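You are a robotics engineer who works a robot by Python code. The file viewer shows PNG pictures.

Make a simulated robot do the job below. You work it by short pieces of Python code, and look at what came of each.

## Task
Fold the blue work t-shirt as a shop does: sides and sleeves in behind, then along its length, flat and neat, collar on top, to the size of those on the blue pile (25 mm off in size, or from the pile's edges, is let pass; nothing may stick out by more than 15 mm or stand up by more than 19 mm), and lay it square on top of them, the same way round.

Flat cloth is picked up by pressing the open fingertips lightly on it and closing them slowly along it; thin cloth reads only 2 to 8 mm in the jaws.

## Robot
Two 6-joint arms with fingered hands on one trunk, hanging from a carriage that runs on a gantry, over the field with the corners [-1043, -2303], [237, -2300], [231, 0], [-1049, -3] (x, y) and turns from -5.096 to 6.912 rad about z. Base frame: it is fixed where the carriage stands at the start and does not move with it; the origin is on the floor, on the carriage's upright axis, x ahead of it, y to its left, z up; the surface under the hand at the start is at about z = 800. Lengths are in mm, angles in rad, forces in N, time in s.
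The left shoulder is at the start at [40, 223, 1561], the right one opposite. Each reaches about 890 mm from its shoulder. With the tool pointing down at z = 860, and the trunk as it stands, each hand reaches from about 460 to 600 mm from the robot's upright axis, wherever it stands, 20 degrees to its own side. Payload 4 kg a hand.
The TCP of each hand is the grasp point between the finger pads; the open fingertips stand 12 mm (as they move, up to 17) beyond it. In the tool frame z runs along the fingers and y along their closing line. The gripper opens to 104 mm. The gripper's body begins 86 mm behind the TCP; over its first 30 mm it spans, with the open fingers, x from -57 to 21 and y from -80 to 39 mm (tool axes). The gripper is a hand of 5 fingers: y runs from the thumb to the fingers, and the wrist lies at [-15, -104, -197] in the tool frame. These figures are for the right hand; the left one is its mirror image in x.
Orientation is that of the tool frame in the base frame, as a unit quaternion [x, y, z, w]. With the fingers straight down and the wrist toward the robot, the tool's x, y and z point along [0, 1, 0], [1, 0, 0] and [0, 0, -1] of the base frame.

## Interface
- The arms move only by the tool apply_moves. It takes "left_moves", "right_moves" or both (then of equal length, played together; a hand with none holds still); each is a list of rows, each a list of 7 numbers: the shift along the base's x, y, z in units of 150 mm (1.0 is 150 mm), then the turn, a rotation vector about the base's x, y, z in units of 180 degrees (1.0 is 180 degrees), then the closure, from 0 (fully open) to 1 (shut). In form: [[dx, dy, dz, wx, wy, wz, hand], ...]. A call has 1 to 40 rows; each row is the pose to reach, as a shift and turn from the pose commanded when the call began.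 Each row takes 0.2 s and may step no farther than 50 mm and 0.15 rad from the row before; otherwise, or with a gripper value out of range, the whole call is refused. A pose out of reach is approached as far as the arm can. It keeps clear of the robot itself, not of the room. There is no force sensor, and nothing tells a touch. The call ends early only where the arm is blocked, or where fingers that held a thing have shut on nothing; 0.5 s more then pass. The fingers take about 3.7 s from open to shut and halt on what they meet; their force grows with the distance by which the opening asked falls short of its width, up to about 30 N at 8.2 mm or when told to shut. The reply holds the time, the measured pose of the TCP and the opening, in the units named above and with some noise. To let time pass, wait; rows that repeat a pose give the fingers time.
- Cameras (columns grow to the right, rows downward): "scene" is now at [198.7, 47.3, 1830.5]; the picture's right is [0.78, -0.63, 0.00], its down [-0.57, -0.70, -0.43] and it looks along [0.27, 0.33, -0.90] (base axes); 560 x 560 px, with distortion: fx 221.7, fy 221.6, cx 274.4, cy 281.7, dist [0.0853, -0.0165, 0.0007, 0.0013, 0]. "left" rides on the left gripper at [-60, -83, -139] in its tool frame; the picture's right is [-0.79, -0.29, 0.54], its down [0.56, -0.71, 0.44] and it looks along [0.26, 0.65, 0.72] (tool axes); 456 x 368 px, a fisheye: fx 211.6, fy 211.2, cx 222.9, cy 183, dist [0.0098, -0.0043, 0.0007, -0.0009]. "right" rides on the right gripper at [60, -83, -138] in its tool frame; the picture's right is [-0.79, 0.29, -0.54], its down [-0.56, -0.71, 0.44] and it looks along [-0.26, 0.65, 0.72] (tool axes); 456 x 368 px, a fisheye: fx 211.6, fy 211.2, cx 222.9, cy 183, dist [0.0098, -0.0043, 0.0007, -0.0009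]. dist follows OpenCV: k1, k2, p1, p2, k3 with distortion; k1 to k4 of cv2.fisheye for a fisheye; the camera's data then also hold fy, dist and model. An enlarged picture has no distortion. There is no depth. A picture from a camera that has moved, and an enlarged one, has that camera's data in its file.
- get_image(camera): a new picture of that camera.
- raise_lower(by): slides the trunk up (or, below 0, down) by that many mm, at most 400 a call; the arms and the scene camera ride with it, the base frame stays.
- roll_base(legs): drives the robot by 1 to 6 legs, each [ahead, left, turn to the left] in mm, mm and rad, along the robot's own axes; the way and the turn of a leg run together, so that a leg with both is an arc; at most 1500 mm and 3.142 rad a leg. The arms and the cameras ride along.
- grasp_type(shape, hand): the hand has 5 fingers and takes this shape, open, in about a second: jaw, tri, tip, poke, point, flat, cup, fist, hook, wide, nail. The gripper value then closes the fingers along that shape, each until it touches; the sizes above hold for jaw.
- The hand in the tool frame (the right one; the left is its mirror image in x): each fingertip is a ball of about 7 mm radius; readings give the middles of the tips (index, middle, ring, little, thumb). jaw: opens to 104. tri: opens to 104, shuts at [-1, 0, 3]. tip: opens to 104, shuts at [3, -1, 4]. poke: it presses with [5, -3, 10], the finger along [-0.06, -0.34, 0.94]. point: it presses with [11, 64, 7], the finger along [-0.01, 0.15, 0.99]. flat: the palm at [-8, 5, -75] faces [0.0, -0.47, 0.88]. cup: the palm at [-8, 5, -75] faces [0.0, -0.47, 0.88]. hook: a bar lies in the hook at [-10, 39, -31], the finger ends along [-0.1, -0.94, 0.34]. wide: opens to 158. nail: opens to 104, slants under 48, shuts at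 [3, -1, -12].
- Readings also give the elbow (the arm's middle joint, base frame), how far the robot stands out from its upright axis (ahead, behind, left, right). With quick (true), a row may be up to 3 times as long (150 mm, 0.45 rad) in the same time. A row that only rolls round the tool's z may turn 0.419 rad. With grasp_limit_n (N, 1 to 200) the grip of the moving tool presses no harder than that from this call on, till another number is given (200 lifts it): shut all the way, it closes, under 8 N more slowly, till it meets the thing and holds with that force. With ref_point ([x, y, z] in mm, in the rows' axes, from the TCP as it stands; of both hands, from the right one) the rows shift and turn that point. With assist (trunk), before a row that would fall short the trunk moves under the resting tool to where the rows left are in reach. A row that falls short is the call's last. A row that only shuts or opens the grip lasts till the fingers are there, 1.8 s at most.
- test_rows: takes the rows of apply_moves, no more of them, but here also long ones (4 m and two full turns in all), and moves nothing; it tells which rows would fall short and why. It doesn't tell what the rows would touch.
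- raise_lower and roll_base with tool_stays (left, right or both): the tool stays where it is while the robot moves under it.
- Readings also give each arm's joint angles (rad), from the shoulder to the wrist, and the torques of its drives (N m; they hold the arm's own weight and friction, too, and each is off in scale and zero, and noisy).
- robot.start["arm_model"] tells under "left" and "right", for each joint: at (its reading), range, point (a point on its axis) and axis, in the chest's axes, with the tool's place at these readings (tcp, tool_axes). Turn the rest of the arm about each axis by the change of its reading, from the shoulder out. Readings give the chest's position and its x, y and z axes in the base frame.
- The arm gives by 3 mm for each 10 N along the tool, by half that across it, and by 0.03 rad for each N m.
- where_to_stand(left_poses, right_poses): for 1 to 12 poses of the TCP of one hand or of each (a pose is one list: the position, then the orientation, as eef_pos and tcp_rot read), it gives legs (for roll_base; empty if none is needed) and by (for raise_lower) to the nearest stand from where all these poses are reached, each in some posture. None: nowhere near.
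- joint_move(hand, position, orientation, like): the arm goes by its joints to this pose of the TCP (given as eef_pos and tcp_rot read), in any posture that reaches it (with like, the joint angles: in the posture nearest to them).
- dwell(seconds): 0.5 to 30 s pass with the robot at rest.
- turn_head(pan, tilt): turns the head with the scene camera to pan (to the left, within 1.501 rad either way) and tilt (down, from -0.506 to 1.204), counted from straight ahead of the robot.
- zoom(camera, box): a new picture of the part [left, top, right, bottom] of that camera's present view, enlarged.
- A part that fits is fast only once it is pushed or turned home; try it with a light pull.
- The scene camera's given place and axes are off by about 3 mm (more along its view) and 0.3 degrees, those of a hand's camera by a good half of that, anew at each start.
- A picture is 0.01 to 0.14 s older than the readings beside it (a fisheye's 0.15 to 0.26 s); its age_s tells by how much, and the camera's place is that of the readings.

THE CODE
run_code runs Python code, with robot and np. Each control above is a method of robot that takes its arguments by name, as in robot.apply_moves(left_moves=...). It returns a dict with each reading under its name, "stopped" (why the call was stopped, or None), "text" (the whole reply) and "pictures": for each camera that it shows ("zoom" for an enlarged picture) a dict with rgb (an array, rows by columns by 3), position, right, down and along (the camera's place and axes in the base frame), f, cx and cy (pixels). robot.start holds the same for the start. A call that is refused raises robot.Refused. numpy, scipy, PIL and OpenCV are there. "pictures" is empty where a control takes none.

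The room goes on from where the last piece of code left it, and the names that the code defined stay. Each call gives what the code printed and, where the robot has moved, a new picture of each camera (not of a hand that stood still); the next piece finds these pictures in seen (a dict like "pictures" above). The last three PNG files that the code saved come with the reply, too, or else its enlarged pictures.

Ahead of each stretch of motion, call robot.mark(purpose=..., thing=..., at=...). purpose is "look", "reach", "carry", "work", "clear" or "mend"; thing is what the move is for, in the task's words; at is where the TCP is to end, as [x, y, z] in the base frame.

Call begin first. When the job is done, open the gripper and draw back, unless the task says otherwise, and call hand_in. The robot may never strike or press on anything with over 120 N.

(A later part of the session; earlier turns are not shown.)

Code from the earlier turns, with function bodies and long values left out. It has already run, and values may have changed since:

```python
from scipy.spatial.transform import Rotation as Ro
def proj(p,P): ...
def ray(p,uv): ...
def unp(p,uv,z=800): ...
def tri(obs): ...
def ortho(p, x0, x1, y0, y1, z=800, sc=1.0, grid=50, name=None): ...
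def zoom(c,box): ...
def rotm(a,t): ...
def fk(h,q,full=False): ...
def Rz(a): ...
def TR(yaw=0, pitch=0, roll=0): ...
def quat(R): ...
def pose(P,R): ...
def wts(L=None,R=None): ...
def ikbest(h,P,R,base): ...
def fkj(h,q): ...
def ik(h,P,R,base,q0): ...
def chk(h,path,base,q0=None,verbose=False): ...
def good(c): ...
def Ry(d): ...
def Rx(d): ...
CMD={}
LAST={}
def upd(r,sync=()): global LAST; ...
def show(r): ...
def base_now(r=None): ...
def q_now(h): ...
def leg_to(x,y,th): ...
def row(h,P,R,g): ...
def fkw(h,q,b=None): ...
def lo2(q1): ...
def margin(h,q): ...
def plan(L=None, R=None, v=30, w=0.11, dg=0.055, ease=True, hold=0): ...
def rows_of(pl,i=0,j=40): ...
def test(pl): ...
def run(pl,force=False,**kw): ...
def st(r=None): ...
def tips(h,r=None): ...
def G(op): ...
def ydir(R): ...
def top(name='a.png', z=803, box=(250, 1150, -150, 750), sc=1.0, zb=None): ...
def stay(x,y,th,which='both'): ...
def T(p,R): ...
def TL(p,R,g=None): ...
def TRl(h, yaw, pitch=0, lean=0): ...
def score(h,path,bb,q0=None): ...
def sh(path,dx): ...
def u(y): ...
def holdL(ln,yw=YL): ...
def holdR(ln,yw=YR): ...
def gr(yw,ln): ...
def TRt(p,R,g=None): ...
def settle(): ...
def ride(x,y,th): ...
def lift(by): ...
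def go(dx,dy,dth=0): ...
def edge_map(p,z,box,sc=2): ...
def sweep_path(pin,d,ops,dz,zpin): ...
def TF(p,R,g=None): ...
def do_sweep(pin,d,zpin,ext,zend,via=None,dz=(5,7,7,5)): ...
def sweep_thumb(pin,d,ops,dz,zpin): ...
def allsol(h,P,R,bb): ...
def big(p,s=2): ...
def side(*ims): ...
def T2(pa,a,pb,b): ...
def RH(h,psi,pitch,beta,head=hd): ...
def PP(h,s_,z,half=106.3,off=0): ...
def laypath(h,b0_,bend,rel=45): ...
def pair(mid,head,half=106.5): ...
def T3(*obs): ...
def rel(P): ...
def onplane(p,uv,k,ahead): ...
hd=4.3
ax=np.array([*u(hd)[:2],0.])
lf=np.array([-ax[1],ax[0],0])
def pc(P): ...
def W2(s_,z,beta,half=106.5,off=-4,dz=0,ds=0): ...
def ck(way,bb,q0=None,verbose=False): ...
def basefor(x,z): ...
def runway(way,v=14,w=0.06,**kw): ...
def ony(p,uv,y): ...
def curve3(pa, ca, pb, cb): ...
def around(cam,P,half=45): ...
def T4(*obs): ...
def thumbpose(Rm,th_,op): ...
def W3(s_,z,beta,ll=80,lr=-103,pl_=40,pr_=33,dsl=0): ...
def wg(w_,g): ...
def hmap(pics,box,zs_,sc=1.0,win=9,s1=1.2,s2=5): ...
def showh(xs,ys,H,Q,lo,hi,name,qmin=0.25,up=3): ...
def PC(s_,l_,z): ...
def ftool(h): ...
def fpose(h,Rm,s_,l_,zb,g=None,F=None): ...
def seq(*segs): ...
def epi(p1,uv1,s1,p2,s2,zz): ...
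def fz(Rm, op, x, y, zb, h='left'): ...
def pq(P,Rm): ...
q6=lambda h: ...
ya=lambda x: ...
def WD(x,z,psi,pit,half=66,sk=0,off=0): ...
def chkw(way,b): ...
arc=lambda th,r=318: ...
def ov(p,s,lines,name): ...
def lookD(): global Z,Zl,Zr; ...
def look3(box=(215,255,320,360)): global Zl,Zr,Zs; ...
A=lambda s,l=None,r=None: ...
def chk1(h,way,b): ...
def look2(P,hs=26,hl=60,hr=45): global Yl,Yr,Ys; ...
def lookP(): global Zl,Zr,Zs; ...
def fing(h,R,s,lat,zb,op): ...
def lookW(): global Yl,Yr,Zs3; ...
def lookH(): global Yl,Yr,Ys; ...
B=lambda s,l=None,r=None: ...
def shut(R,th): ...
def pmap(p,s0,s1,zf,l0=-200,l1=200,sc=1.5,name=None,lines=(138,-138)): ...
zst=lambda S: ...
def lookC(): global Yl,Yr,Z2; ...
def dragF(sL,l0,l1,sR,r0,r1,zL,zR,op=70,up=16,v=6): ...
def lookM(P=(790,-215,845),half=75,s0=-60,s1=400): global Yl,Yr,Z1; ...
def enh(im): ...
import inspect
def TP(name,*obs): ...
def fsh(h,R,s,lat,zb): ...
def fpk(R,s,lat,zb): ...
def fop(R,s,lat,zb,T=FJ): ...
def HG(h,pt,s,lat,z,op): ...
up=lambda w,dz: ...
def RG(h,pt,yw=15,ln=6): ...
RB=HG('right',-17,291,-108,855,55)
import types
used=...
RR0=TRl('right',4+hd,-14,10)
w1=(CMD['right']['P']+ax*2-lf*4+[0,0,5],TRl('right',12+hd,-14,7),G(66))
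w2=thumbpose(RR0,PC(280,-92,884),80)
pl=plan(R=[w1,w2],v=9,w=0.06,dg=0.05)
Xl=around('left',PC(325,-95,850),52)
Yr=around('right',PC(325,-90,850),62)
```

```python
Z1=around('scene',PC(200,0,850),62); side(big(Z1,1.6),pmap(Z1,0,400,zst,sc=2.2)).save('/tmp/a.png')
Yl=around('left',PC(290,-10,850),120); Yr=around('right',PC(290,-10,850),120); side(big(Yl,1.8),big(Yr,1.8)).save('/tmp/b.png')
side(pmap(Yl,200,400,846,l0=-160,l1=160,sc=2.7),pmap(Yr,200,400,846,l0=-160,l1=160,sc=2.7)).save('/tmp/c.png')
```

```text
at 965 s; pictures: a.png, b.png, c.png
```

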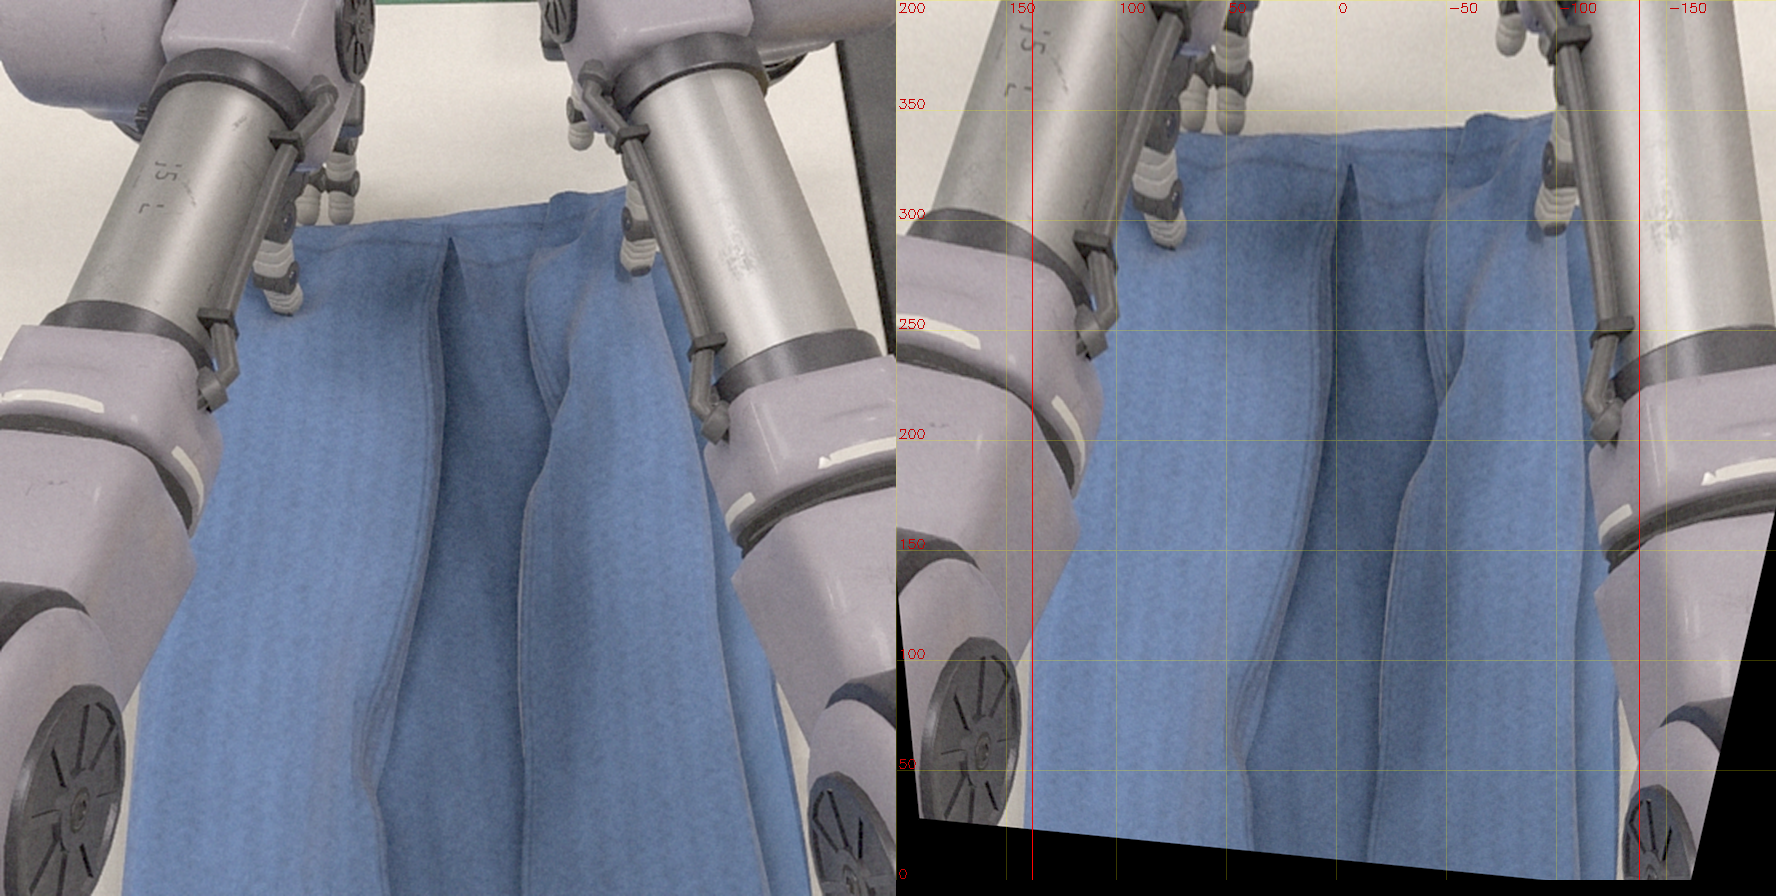

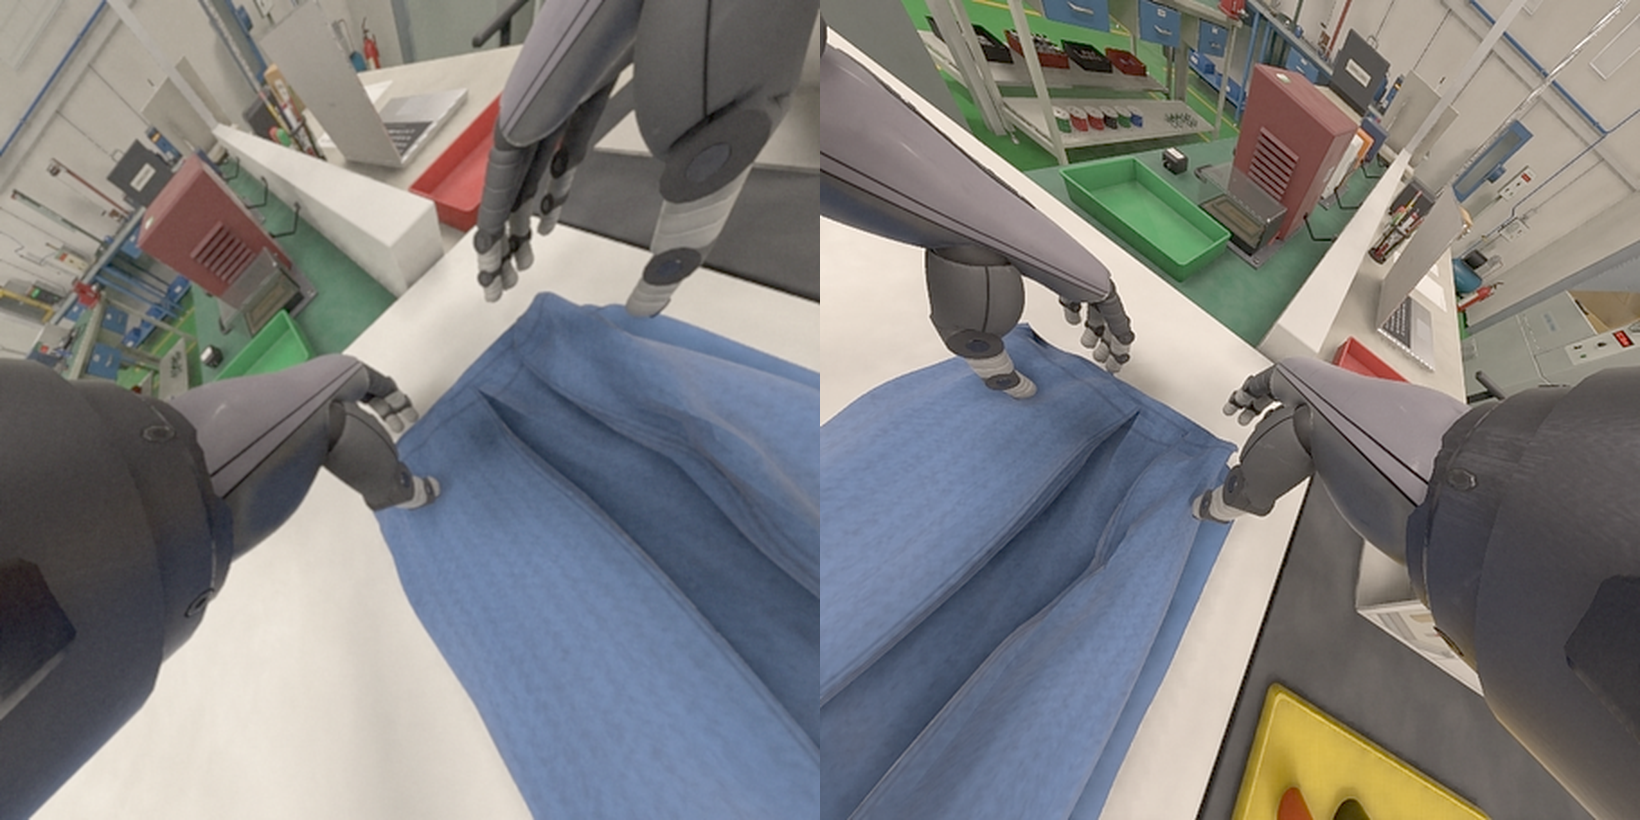

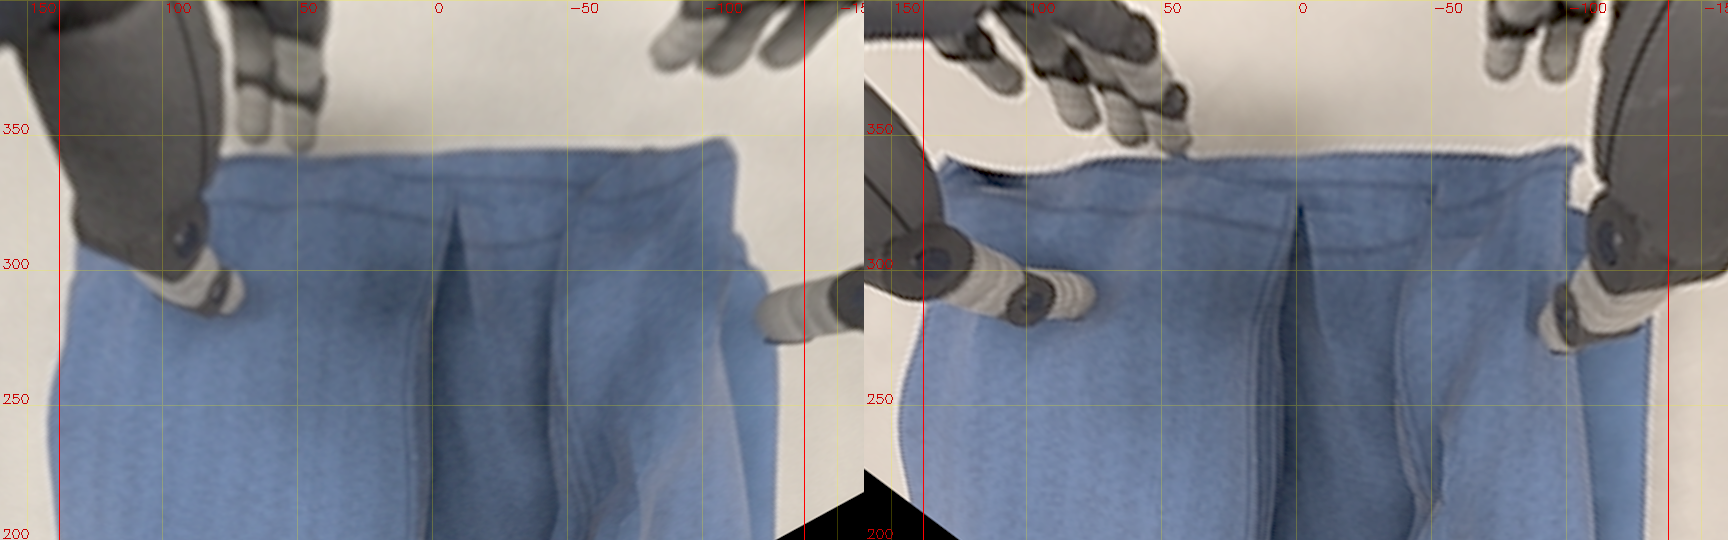

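```python
Z5=around('scene',PC(-10,-60,830),52); side(big(Z5,1.6),pmap(Z5,-120,120,838,sc=2.2)).save('/tmp/a.png')
Z6=around('scene',PC(-200,0,810),75); side(big(Z6,1.6),pmap(Z6,-340,20,806,sc=2.2)).save('/tmp/b.png')
Yr=around('right',PC(200,-125,830),120); Yl=around('left',PC(250,135,830),120); side(big(Yl,1.8),big(Yr,1.8)).save('/tmp/c.png')
```

```text
at 965 s; pictures: a.png, b.png, c.png
```

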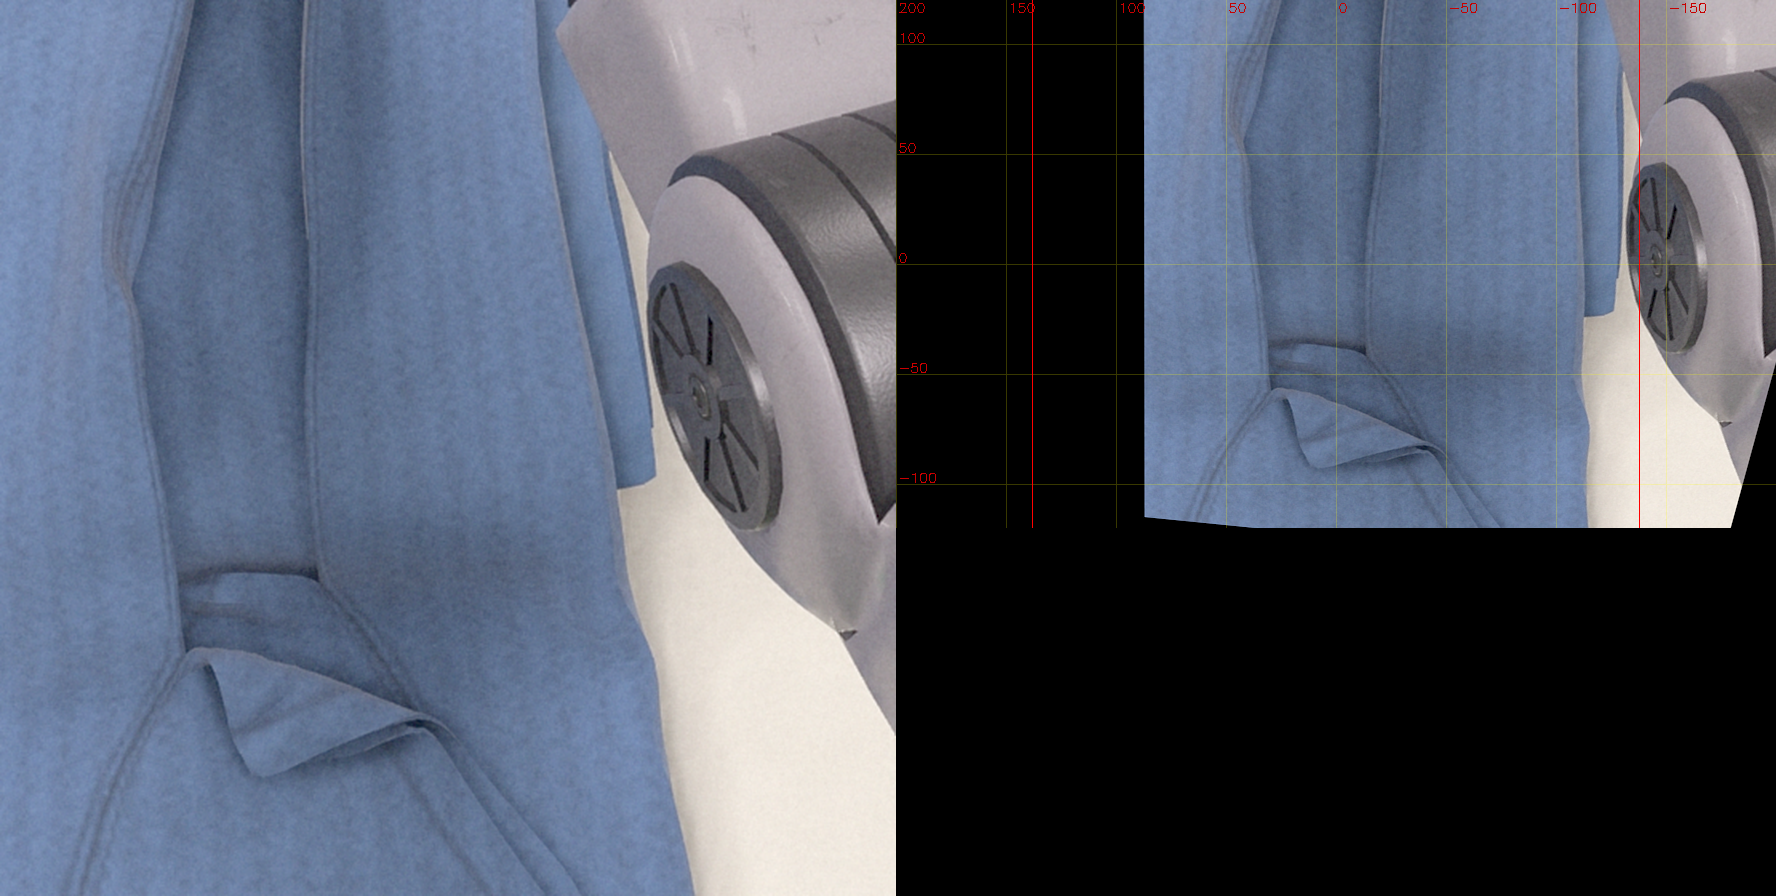

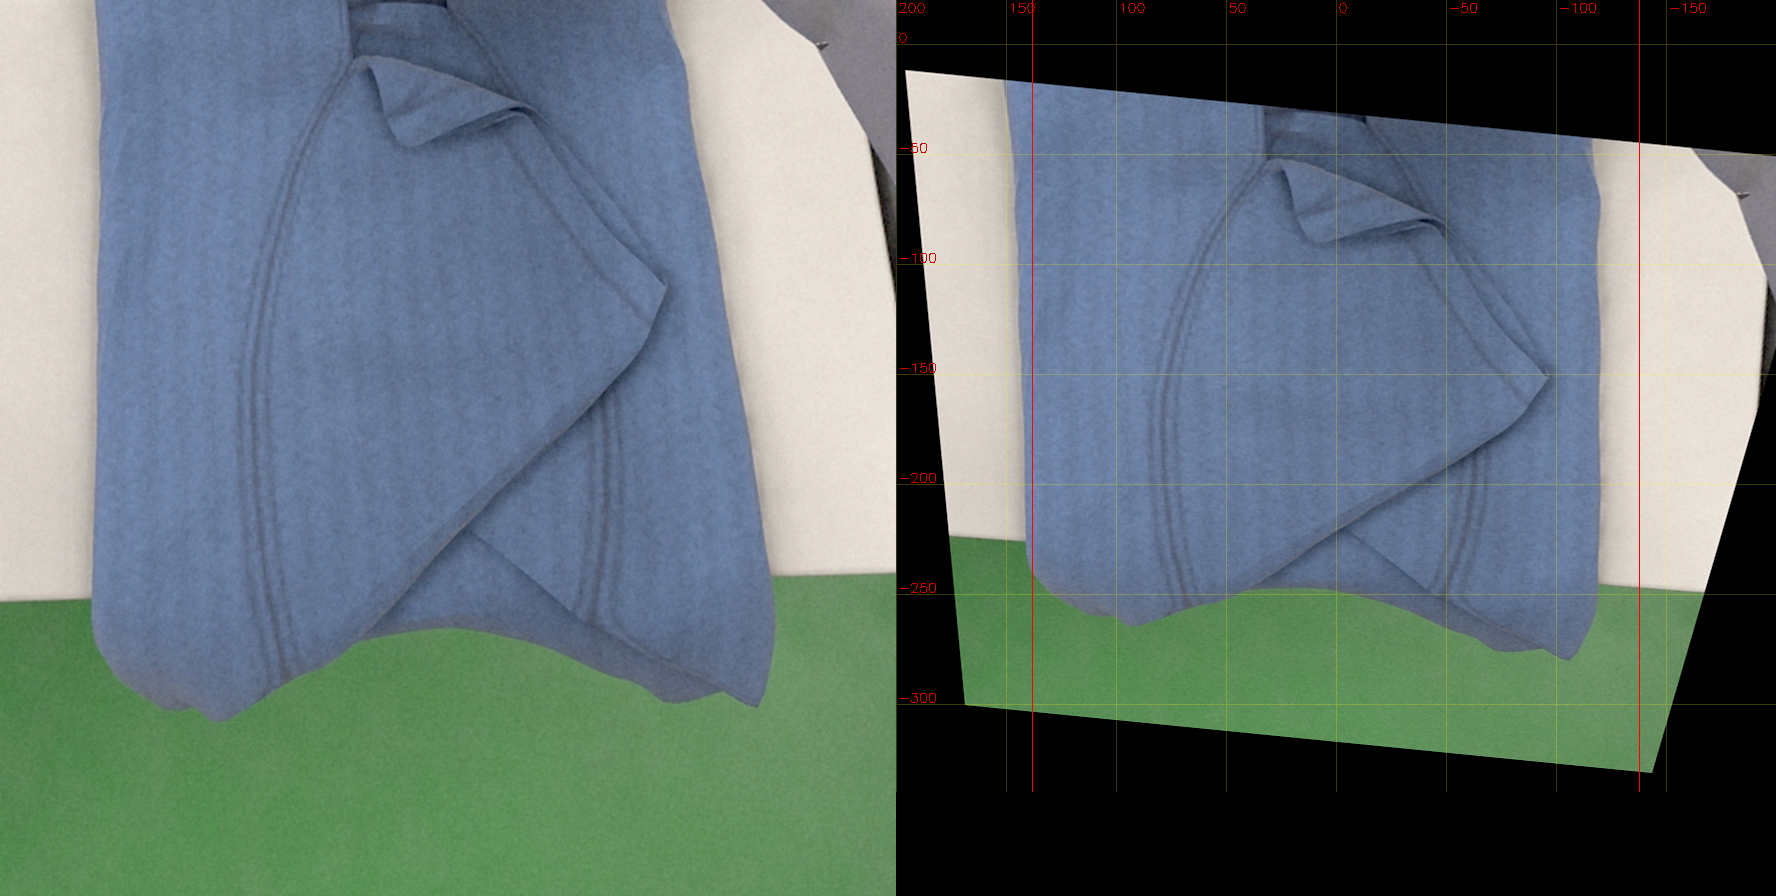

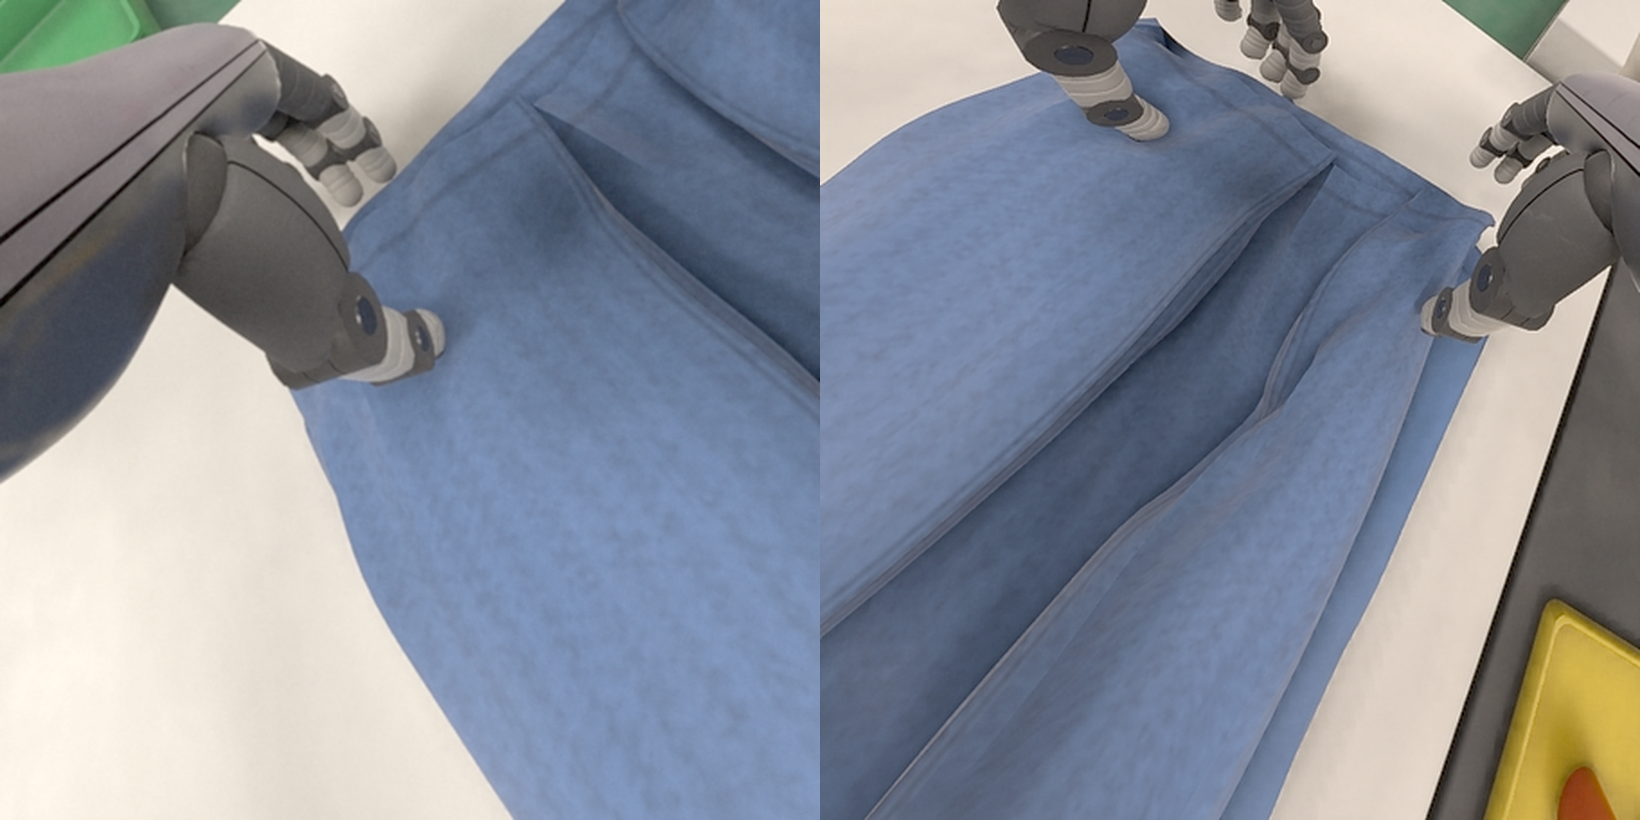

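```python
Xl=around('left',PC(300,-125,835),30); Xr=around('right',PC(305,-115,835),30); side(big(Xl,1.8),big(Xr,1.8)).save('/tmp/a.png')
side(pmap(Xl,250,360,838,l0=-180,l1=-70,sc=5),pmap(Xr,250,360,838,l0=-180,l1=-70,sc=5)).save('/tmp/b.png')
Z7=around('scene',PC(0,-125,830),14); big(enh(Z7) if False else Z7,1.6).save('/tmp/c.png')
```

```text
at 965 s; pictures: a.png, b.png, c.png
```

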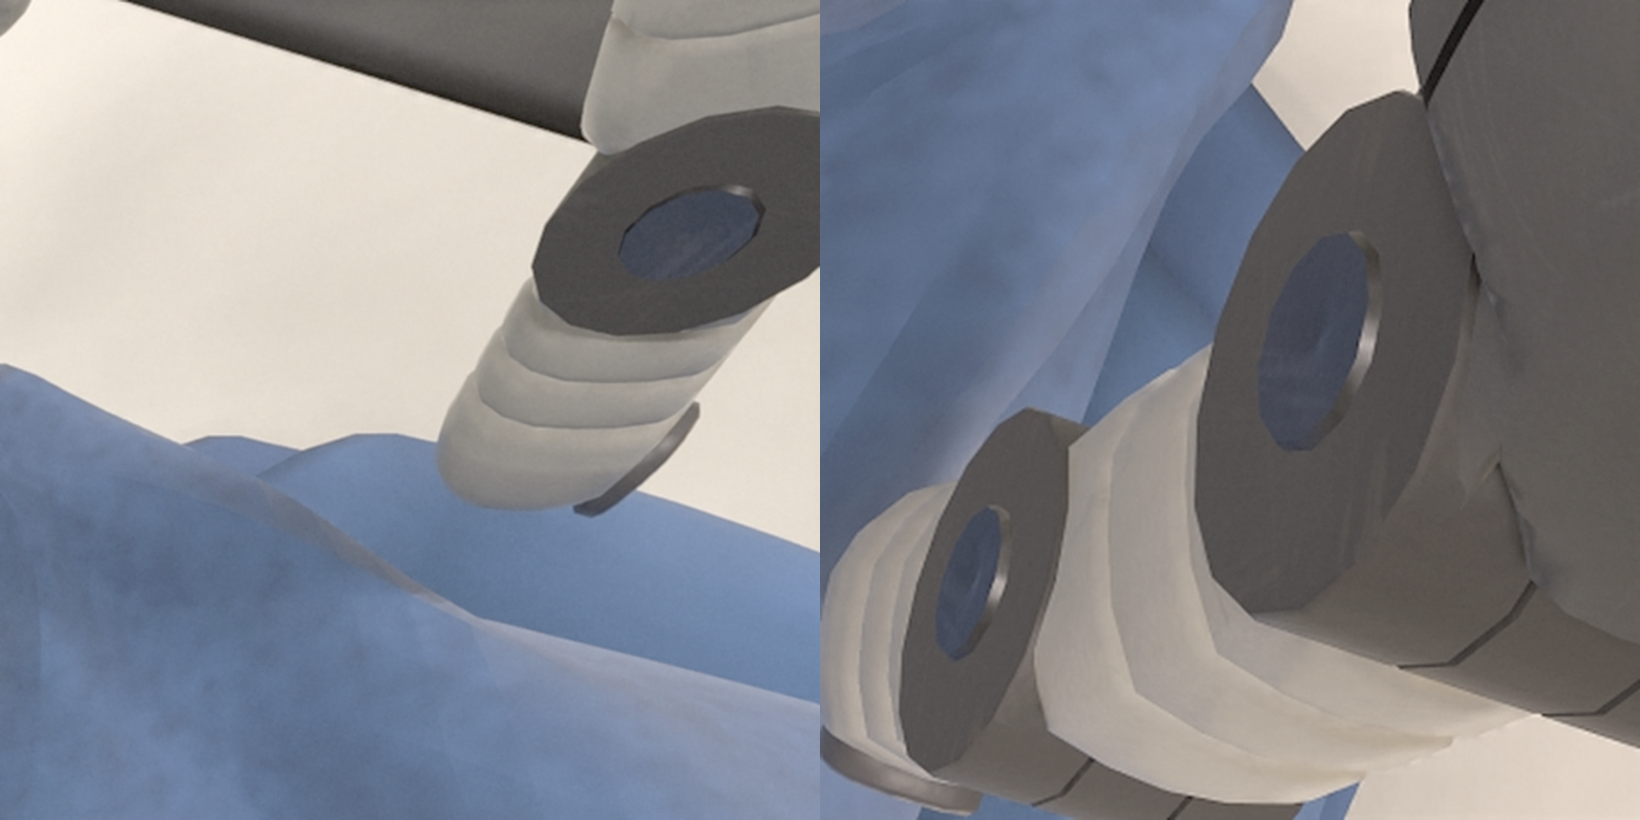

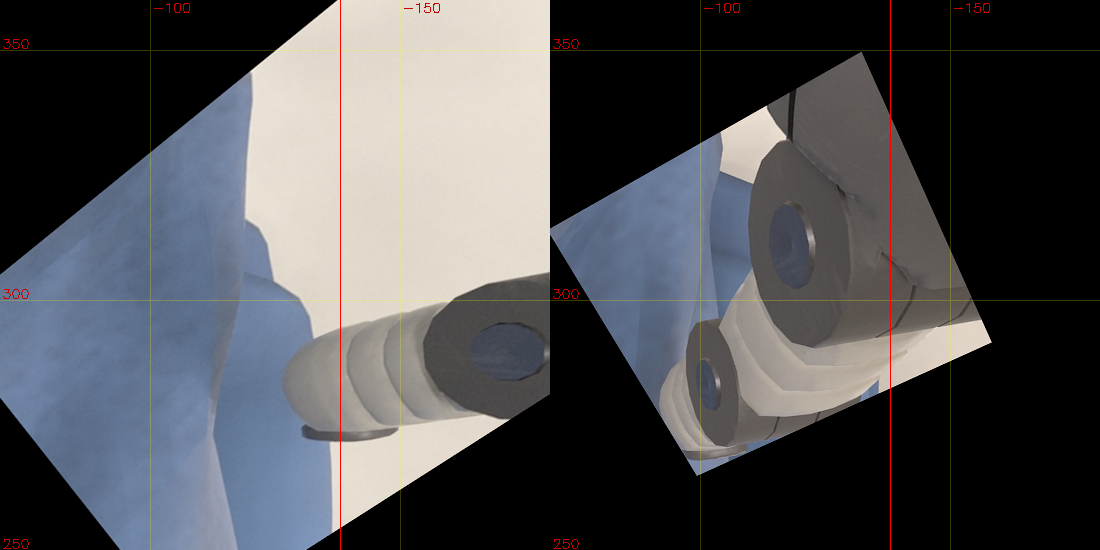

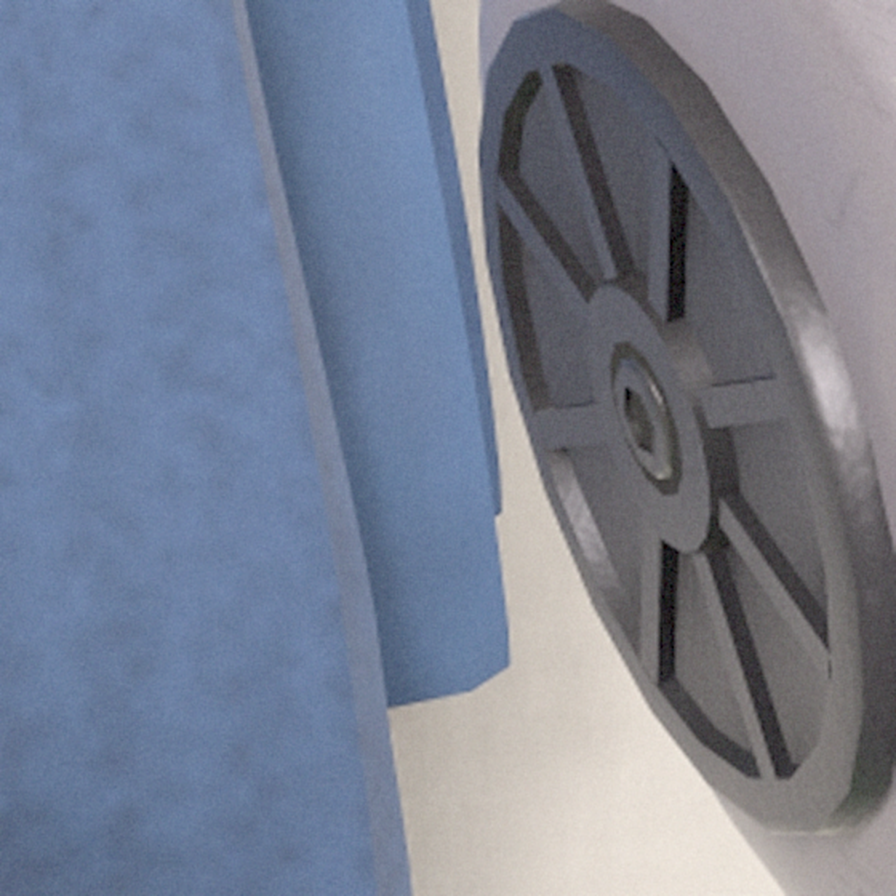

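```python
def RGr(pt): return TRl('right',5+hd,pt,9)
def HR(pt,s,lat,z,op): return thumbpose(RGr(pt),PC(s,lat,z),op) if op>0 else shut(RGr(pt),PC(s,lat,z))
Lc=(CMD['left']['P'],CMD['left']['R'],CMD['left']['g'])
Ra=HR(-17,296,-85,878,46); Rb=HR(-19,296,-85,858,46)
Rc=HR(-19,277,-85,858,46); Lc2=HG('left',-18,270,77,857,55)
Rd=HR(-4,268,-85,858,46); Ld=HG('left',-4,262,77,857,55)
chk1('right',[Ra,Rb,Rc,Rd],base_now()); chk1('left',[Lc2,Ld],base_now())
for w_,h,op in ((Rb,'right',46),(Rc,'right',46),(Rd,'right',46),(Lc2,'left',55),(Ld,'left',55)):
    sg=1 if h=='right' else -1
    print(h,[np.round(pc(w_[0]+w_[1]@np.array([sg*x,op/2+8,zz]))) for x,zz in ((8.5,3),(-10,3),(-28,0))])
pl=seq(dict(R=[Ra],v=10,dg=0.05,hold=1),dict(R=[Rb],v=7))
print(test(pl))
```

```text
right [ 936. -283.  872.] e 0.1 [ 1.08 -0.25  0.53 -0.03 -1.26  0.19] elb [ 586. -367. 1105.] wr [ 900. -335. 1086.]
right [ 935. -283.  851.] e 1.5 [ 1.19 -0.24  0.25 -0.   -1.11  0.19] elb [ 599. -369. 1139.] wr [ 905. -334. 1067.]
right [ 917. -285.  851.] e 0.0 [ 1.   -0.25  0.62 -0.04 -1.31  0.18] elb [ 574. -365. 1081.] wr [ 888. -335. 1067.]
right [ 908. -285.  859.] e 0.1 [ 0.72 -0.3   1.12 -0.13 -1.27  0.1 ] elb [ 515. -354. 1007.] wr [ 826. -345. 1058.]
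left [ 902. -134.  849.] e 0.2 [ 1.02 -0.28  0.59 -0.05 -1.29  0.01] elb [ 554. -101. 1086.] wr [ 870.  -92. 1066.]
left [ 895. -135.  857.] e 0.1 [ 0.74 -0.31  1.09 -0.09 -1.28 -0.08] elb [ 501. -115. 1013.] wr [ 812.  -83. 1059.]
right [array([354., -72., 839.]), array([355., -90., 836.]), array([ 356., -108.,  836.])]
right [array([335., -72., 839.]), array([336., -90., 836.]), array([ 337., -108.,  836.])]
right [array([329., -71., 855.]), array([330., -90., 852.]), array([ 332., -108.,  852.])]
left [array([333.,  51., 836.]), array([338.,  69., 834.]), array([342.,  87., 835.])]
left [array([328.,  50., 853.]), array([333.,  68., 851.]), array([338.,  86., 852.])]
['every row is in reach']
at 965 s; pictures: scene
```

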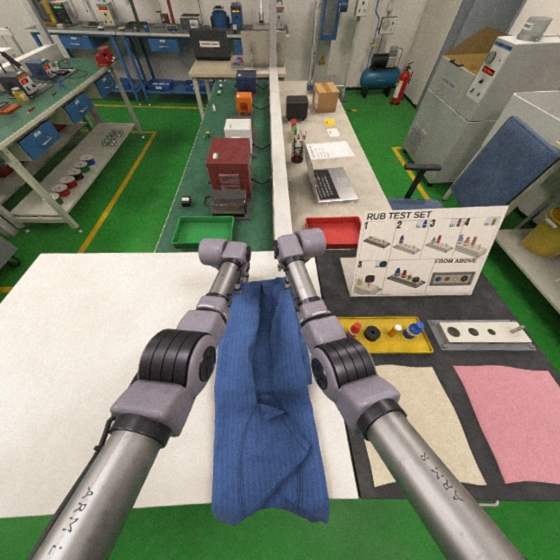

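```python
Rb=HR(-18,295,-85,857.5,46)
robot.mark(purpose='reach',thing='hem of the blue t-shirt',at=[float(v) for v in Rc[0]])
run(seq(dict(R=[Ra],v=10,dg=0.045,hold=2),dict(R=[Rb],v=7))); st()
run(plan(L=[Lc2],R=[Rc],v=6,w=0.04)); st()
for h in ('left','right'): print(np.round([pc(p) for p in tips(h)]))
def lookG(s=325,ll=62,lr=-82,z=850):
    global Xl,Xr,Yl,Yr
    Xl=around('left',PC(s,lr,z),52); Xr=around('right',PC(s,ll,z),52); side(big(Xl,1.8),big(Xr,1.8)).save('/tmp/a.png')
    Yl=around('left',PC(s,ll,z),62); Yr=around('right',PC(s,lr,z),62); side(big(Yl,1.8),big(Yr,1.8)).save('/tmp/b.png')
lookG()
```

```text
left pos [922.6, -133.0, 847.5] err [-0.2 -0.4 -0.1] open 54.5 q [1.189, -0.262, 0.0, 0.243, -0.002, -1.077, 0.016] tq [27.64, -2.42, 0.1, 11.16, -1.1, 0.47, -0.01]
right pos [934.7, -283.3, 850.9] err [ 0.1 -0.1  0.2] open 45.8 q [1.131, -0.241, 0.0, 0.37, -0.021, -1.162, 0.195] tq [18.36, -3.88, 0.12, 6.49, -1.19, 0.54, 0.16]
base [ 2.2710e+02 -2.5370e+02  7.5000e-02  1.2343e+03] t 968.6
left pos [902.8, -134.1, 849.6] err [1.2 0.  0.7] open 54.1 q [1.023, -0.279, 0.0, 0.578, -0.049, -1.29, 0.01] tq [24.86, -3.1, 0.21, 9.64, -0.97, 0.04, -0.03]
right pos [917.2, -285.1, 852.2] err [ 0.7 -0.5  1.5] open 45.1 q [0.99, -0.253, 0.0, 0.651, -0.051, -1.318, 0.187] tq [16.4, -3.76, -0.63, 4.97, -0.66, -0.21, -0.04]
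base [ 2.2790e+02 -2.5370e+02  7.5000e-02  1.2343e+03] t 970.9
[[331.  51. 835.]
 [338.  70. 834.]
 [343.  87. 836.]
 [352. 108. 845.]
 [272.  77. 857.]]
[[ 334.  -73.  839.]
 [ 337.  -90.  837.]
 [ 337. -110.  839.]
 [ 343. -132.  847.]
 [ 277.  -86.  859.]]
at 972 s; pictures: scene, right, left, a.png, b.png
```

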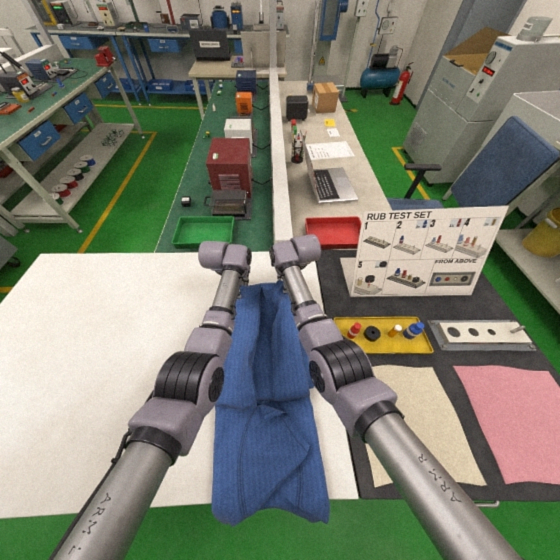

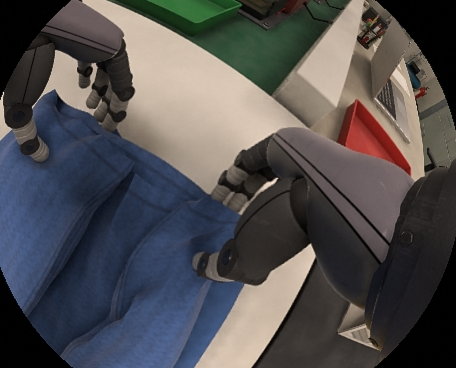

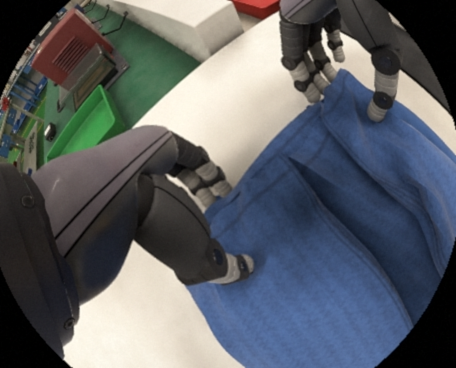

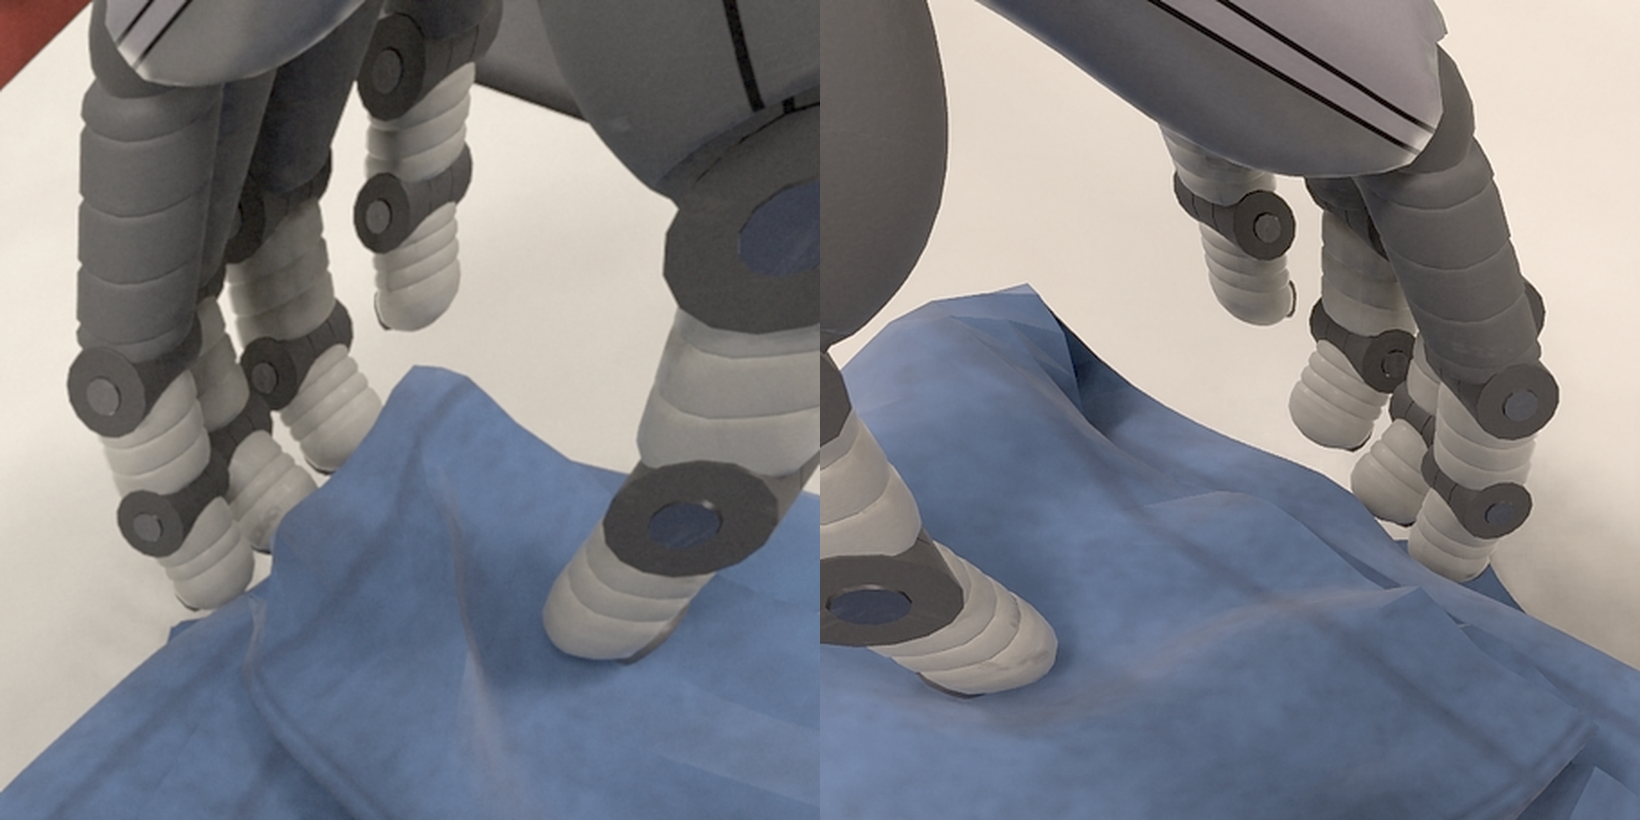

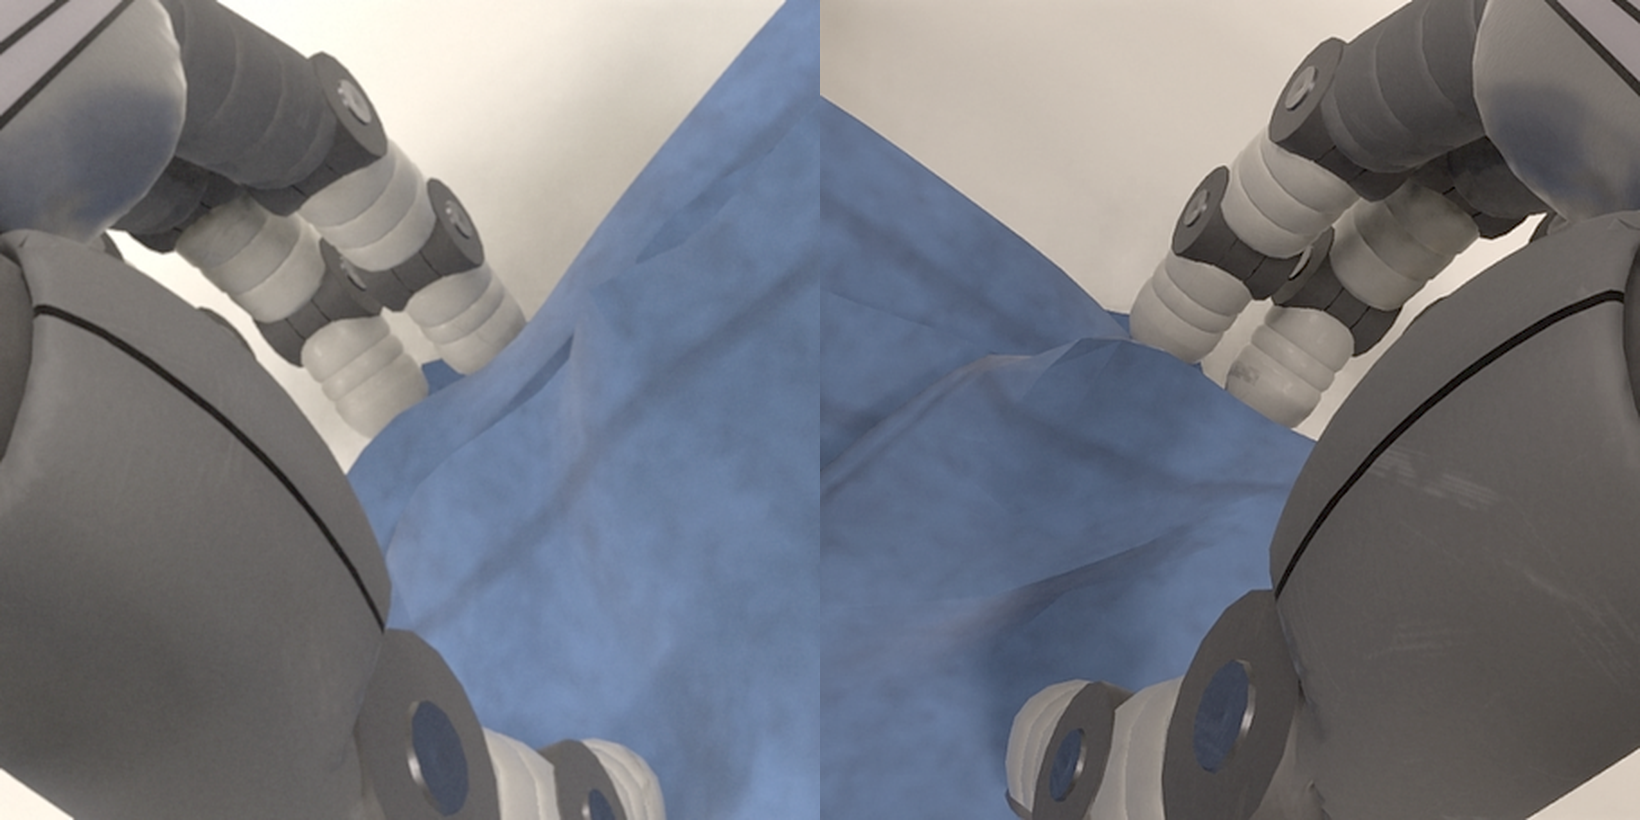

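```python
def slab():
    global Z5
    Z5=around('scene',PC(0,0,830),62); side(big(Z5,1.6),pmap(Z5,-120,120,838,sc=2.2)).save('/tmp/a.png')
slab()
Xl=around('left',PC(290,-115,835),40); Yr=around('right',PC(270,-120,835),70)
side(pmap(Xl,230,360,838,l0=-180,l1=-50,sc=5),pmap(Yr,230,360,838,l0=-180,l1=-50,sc=5)).save('/tmp/b.png')
```

```text
at 972 s; pictures: a.png, b.png
```

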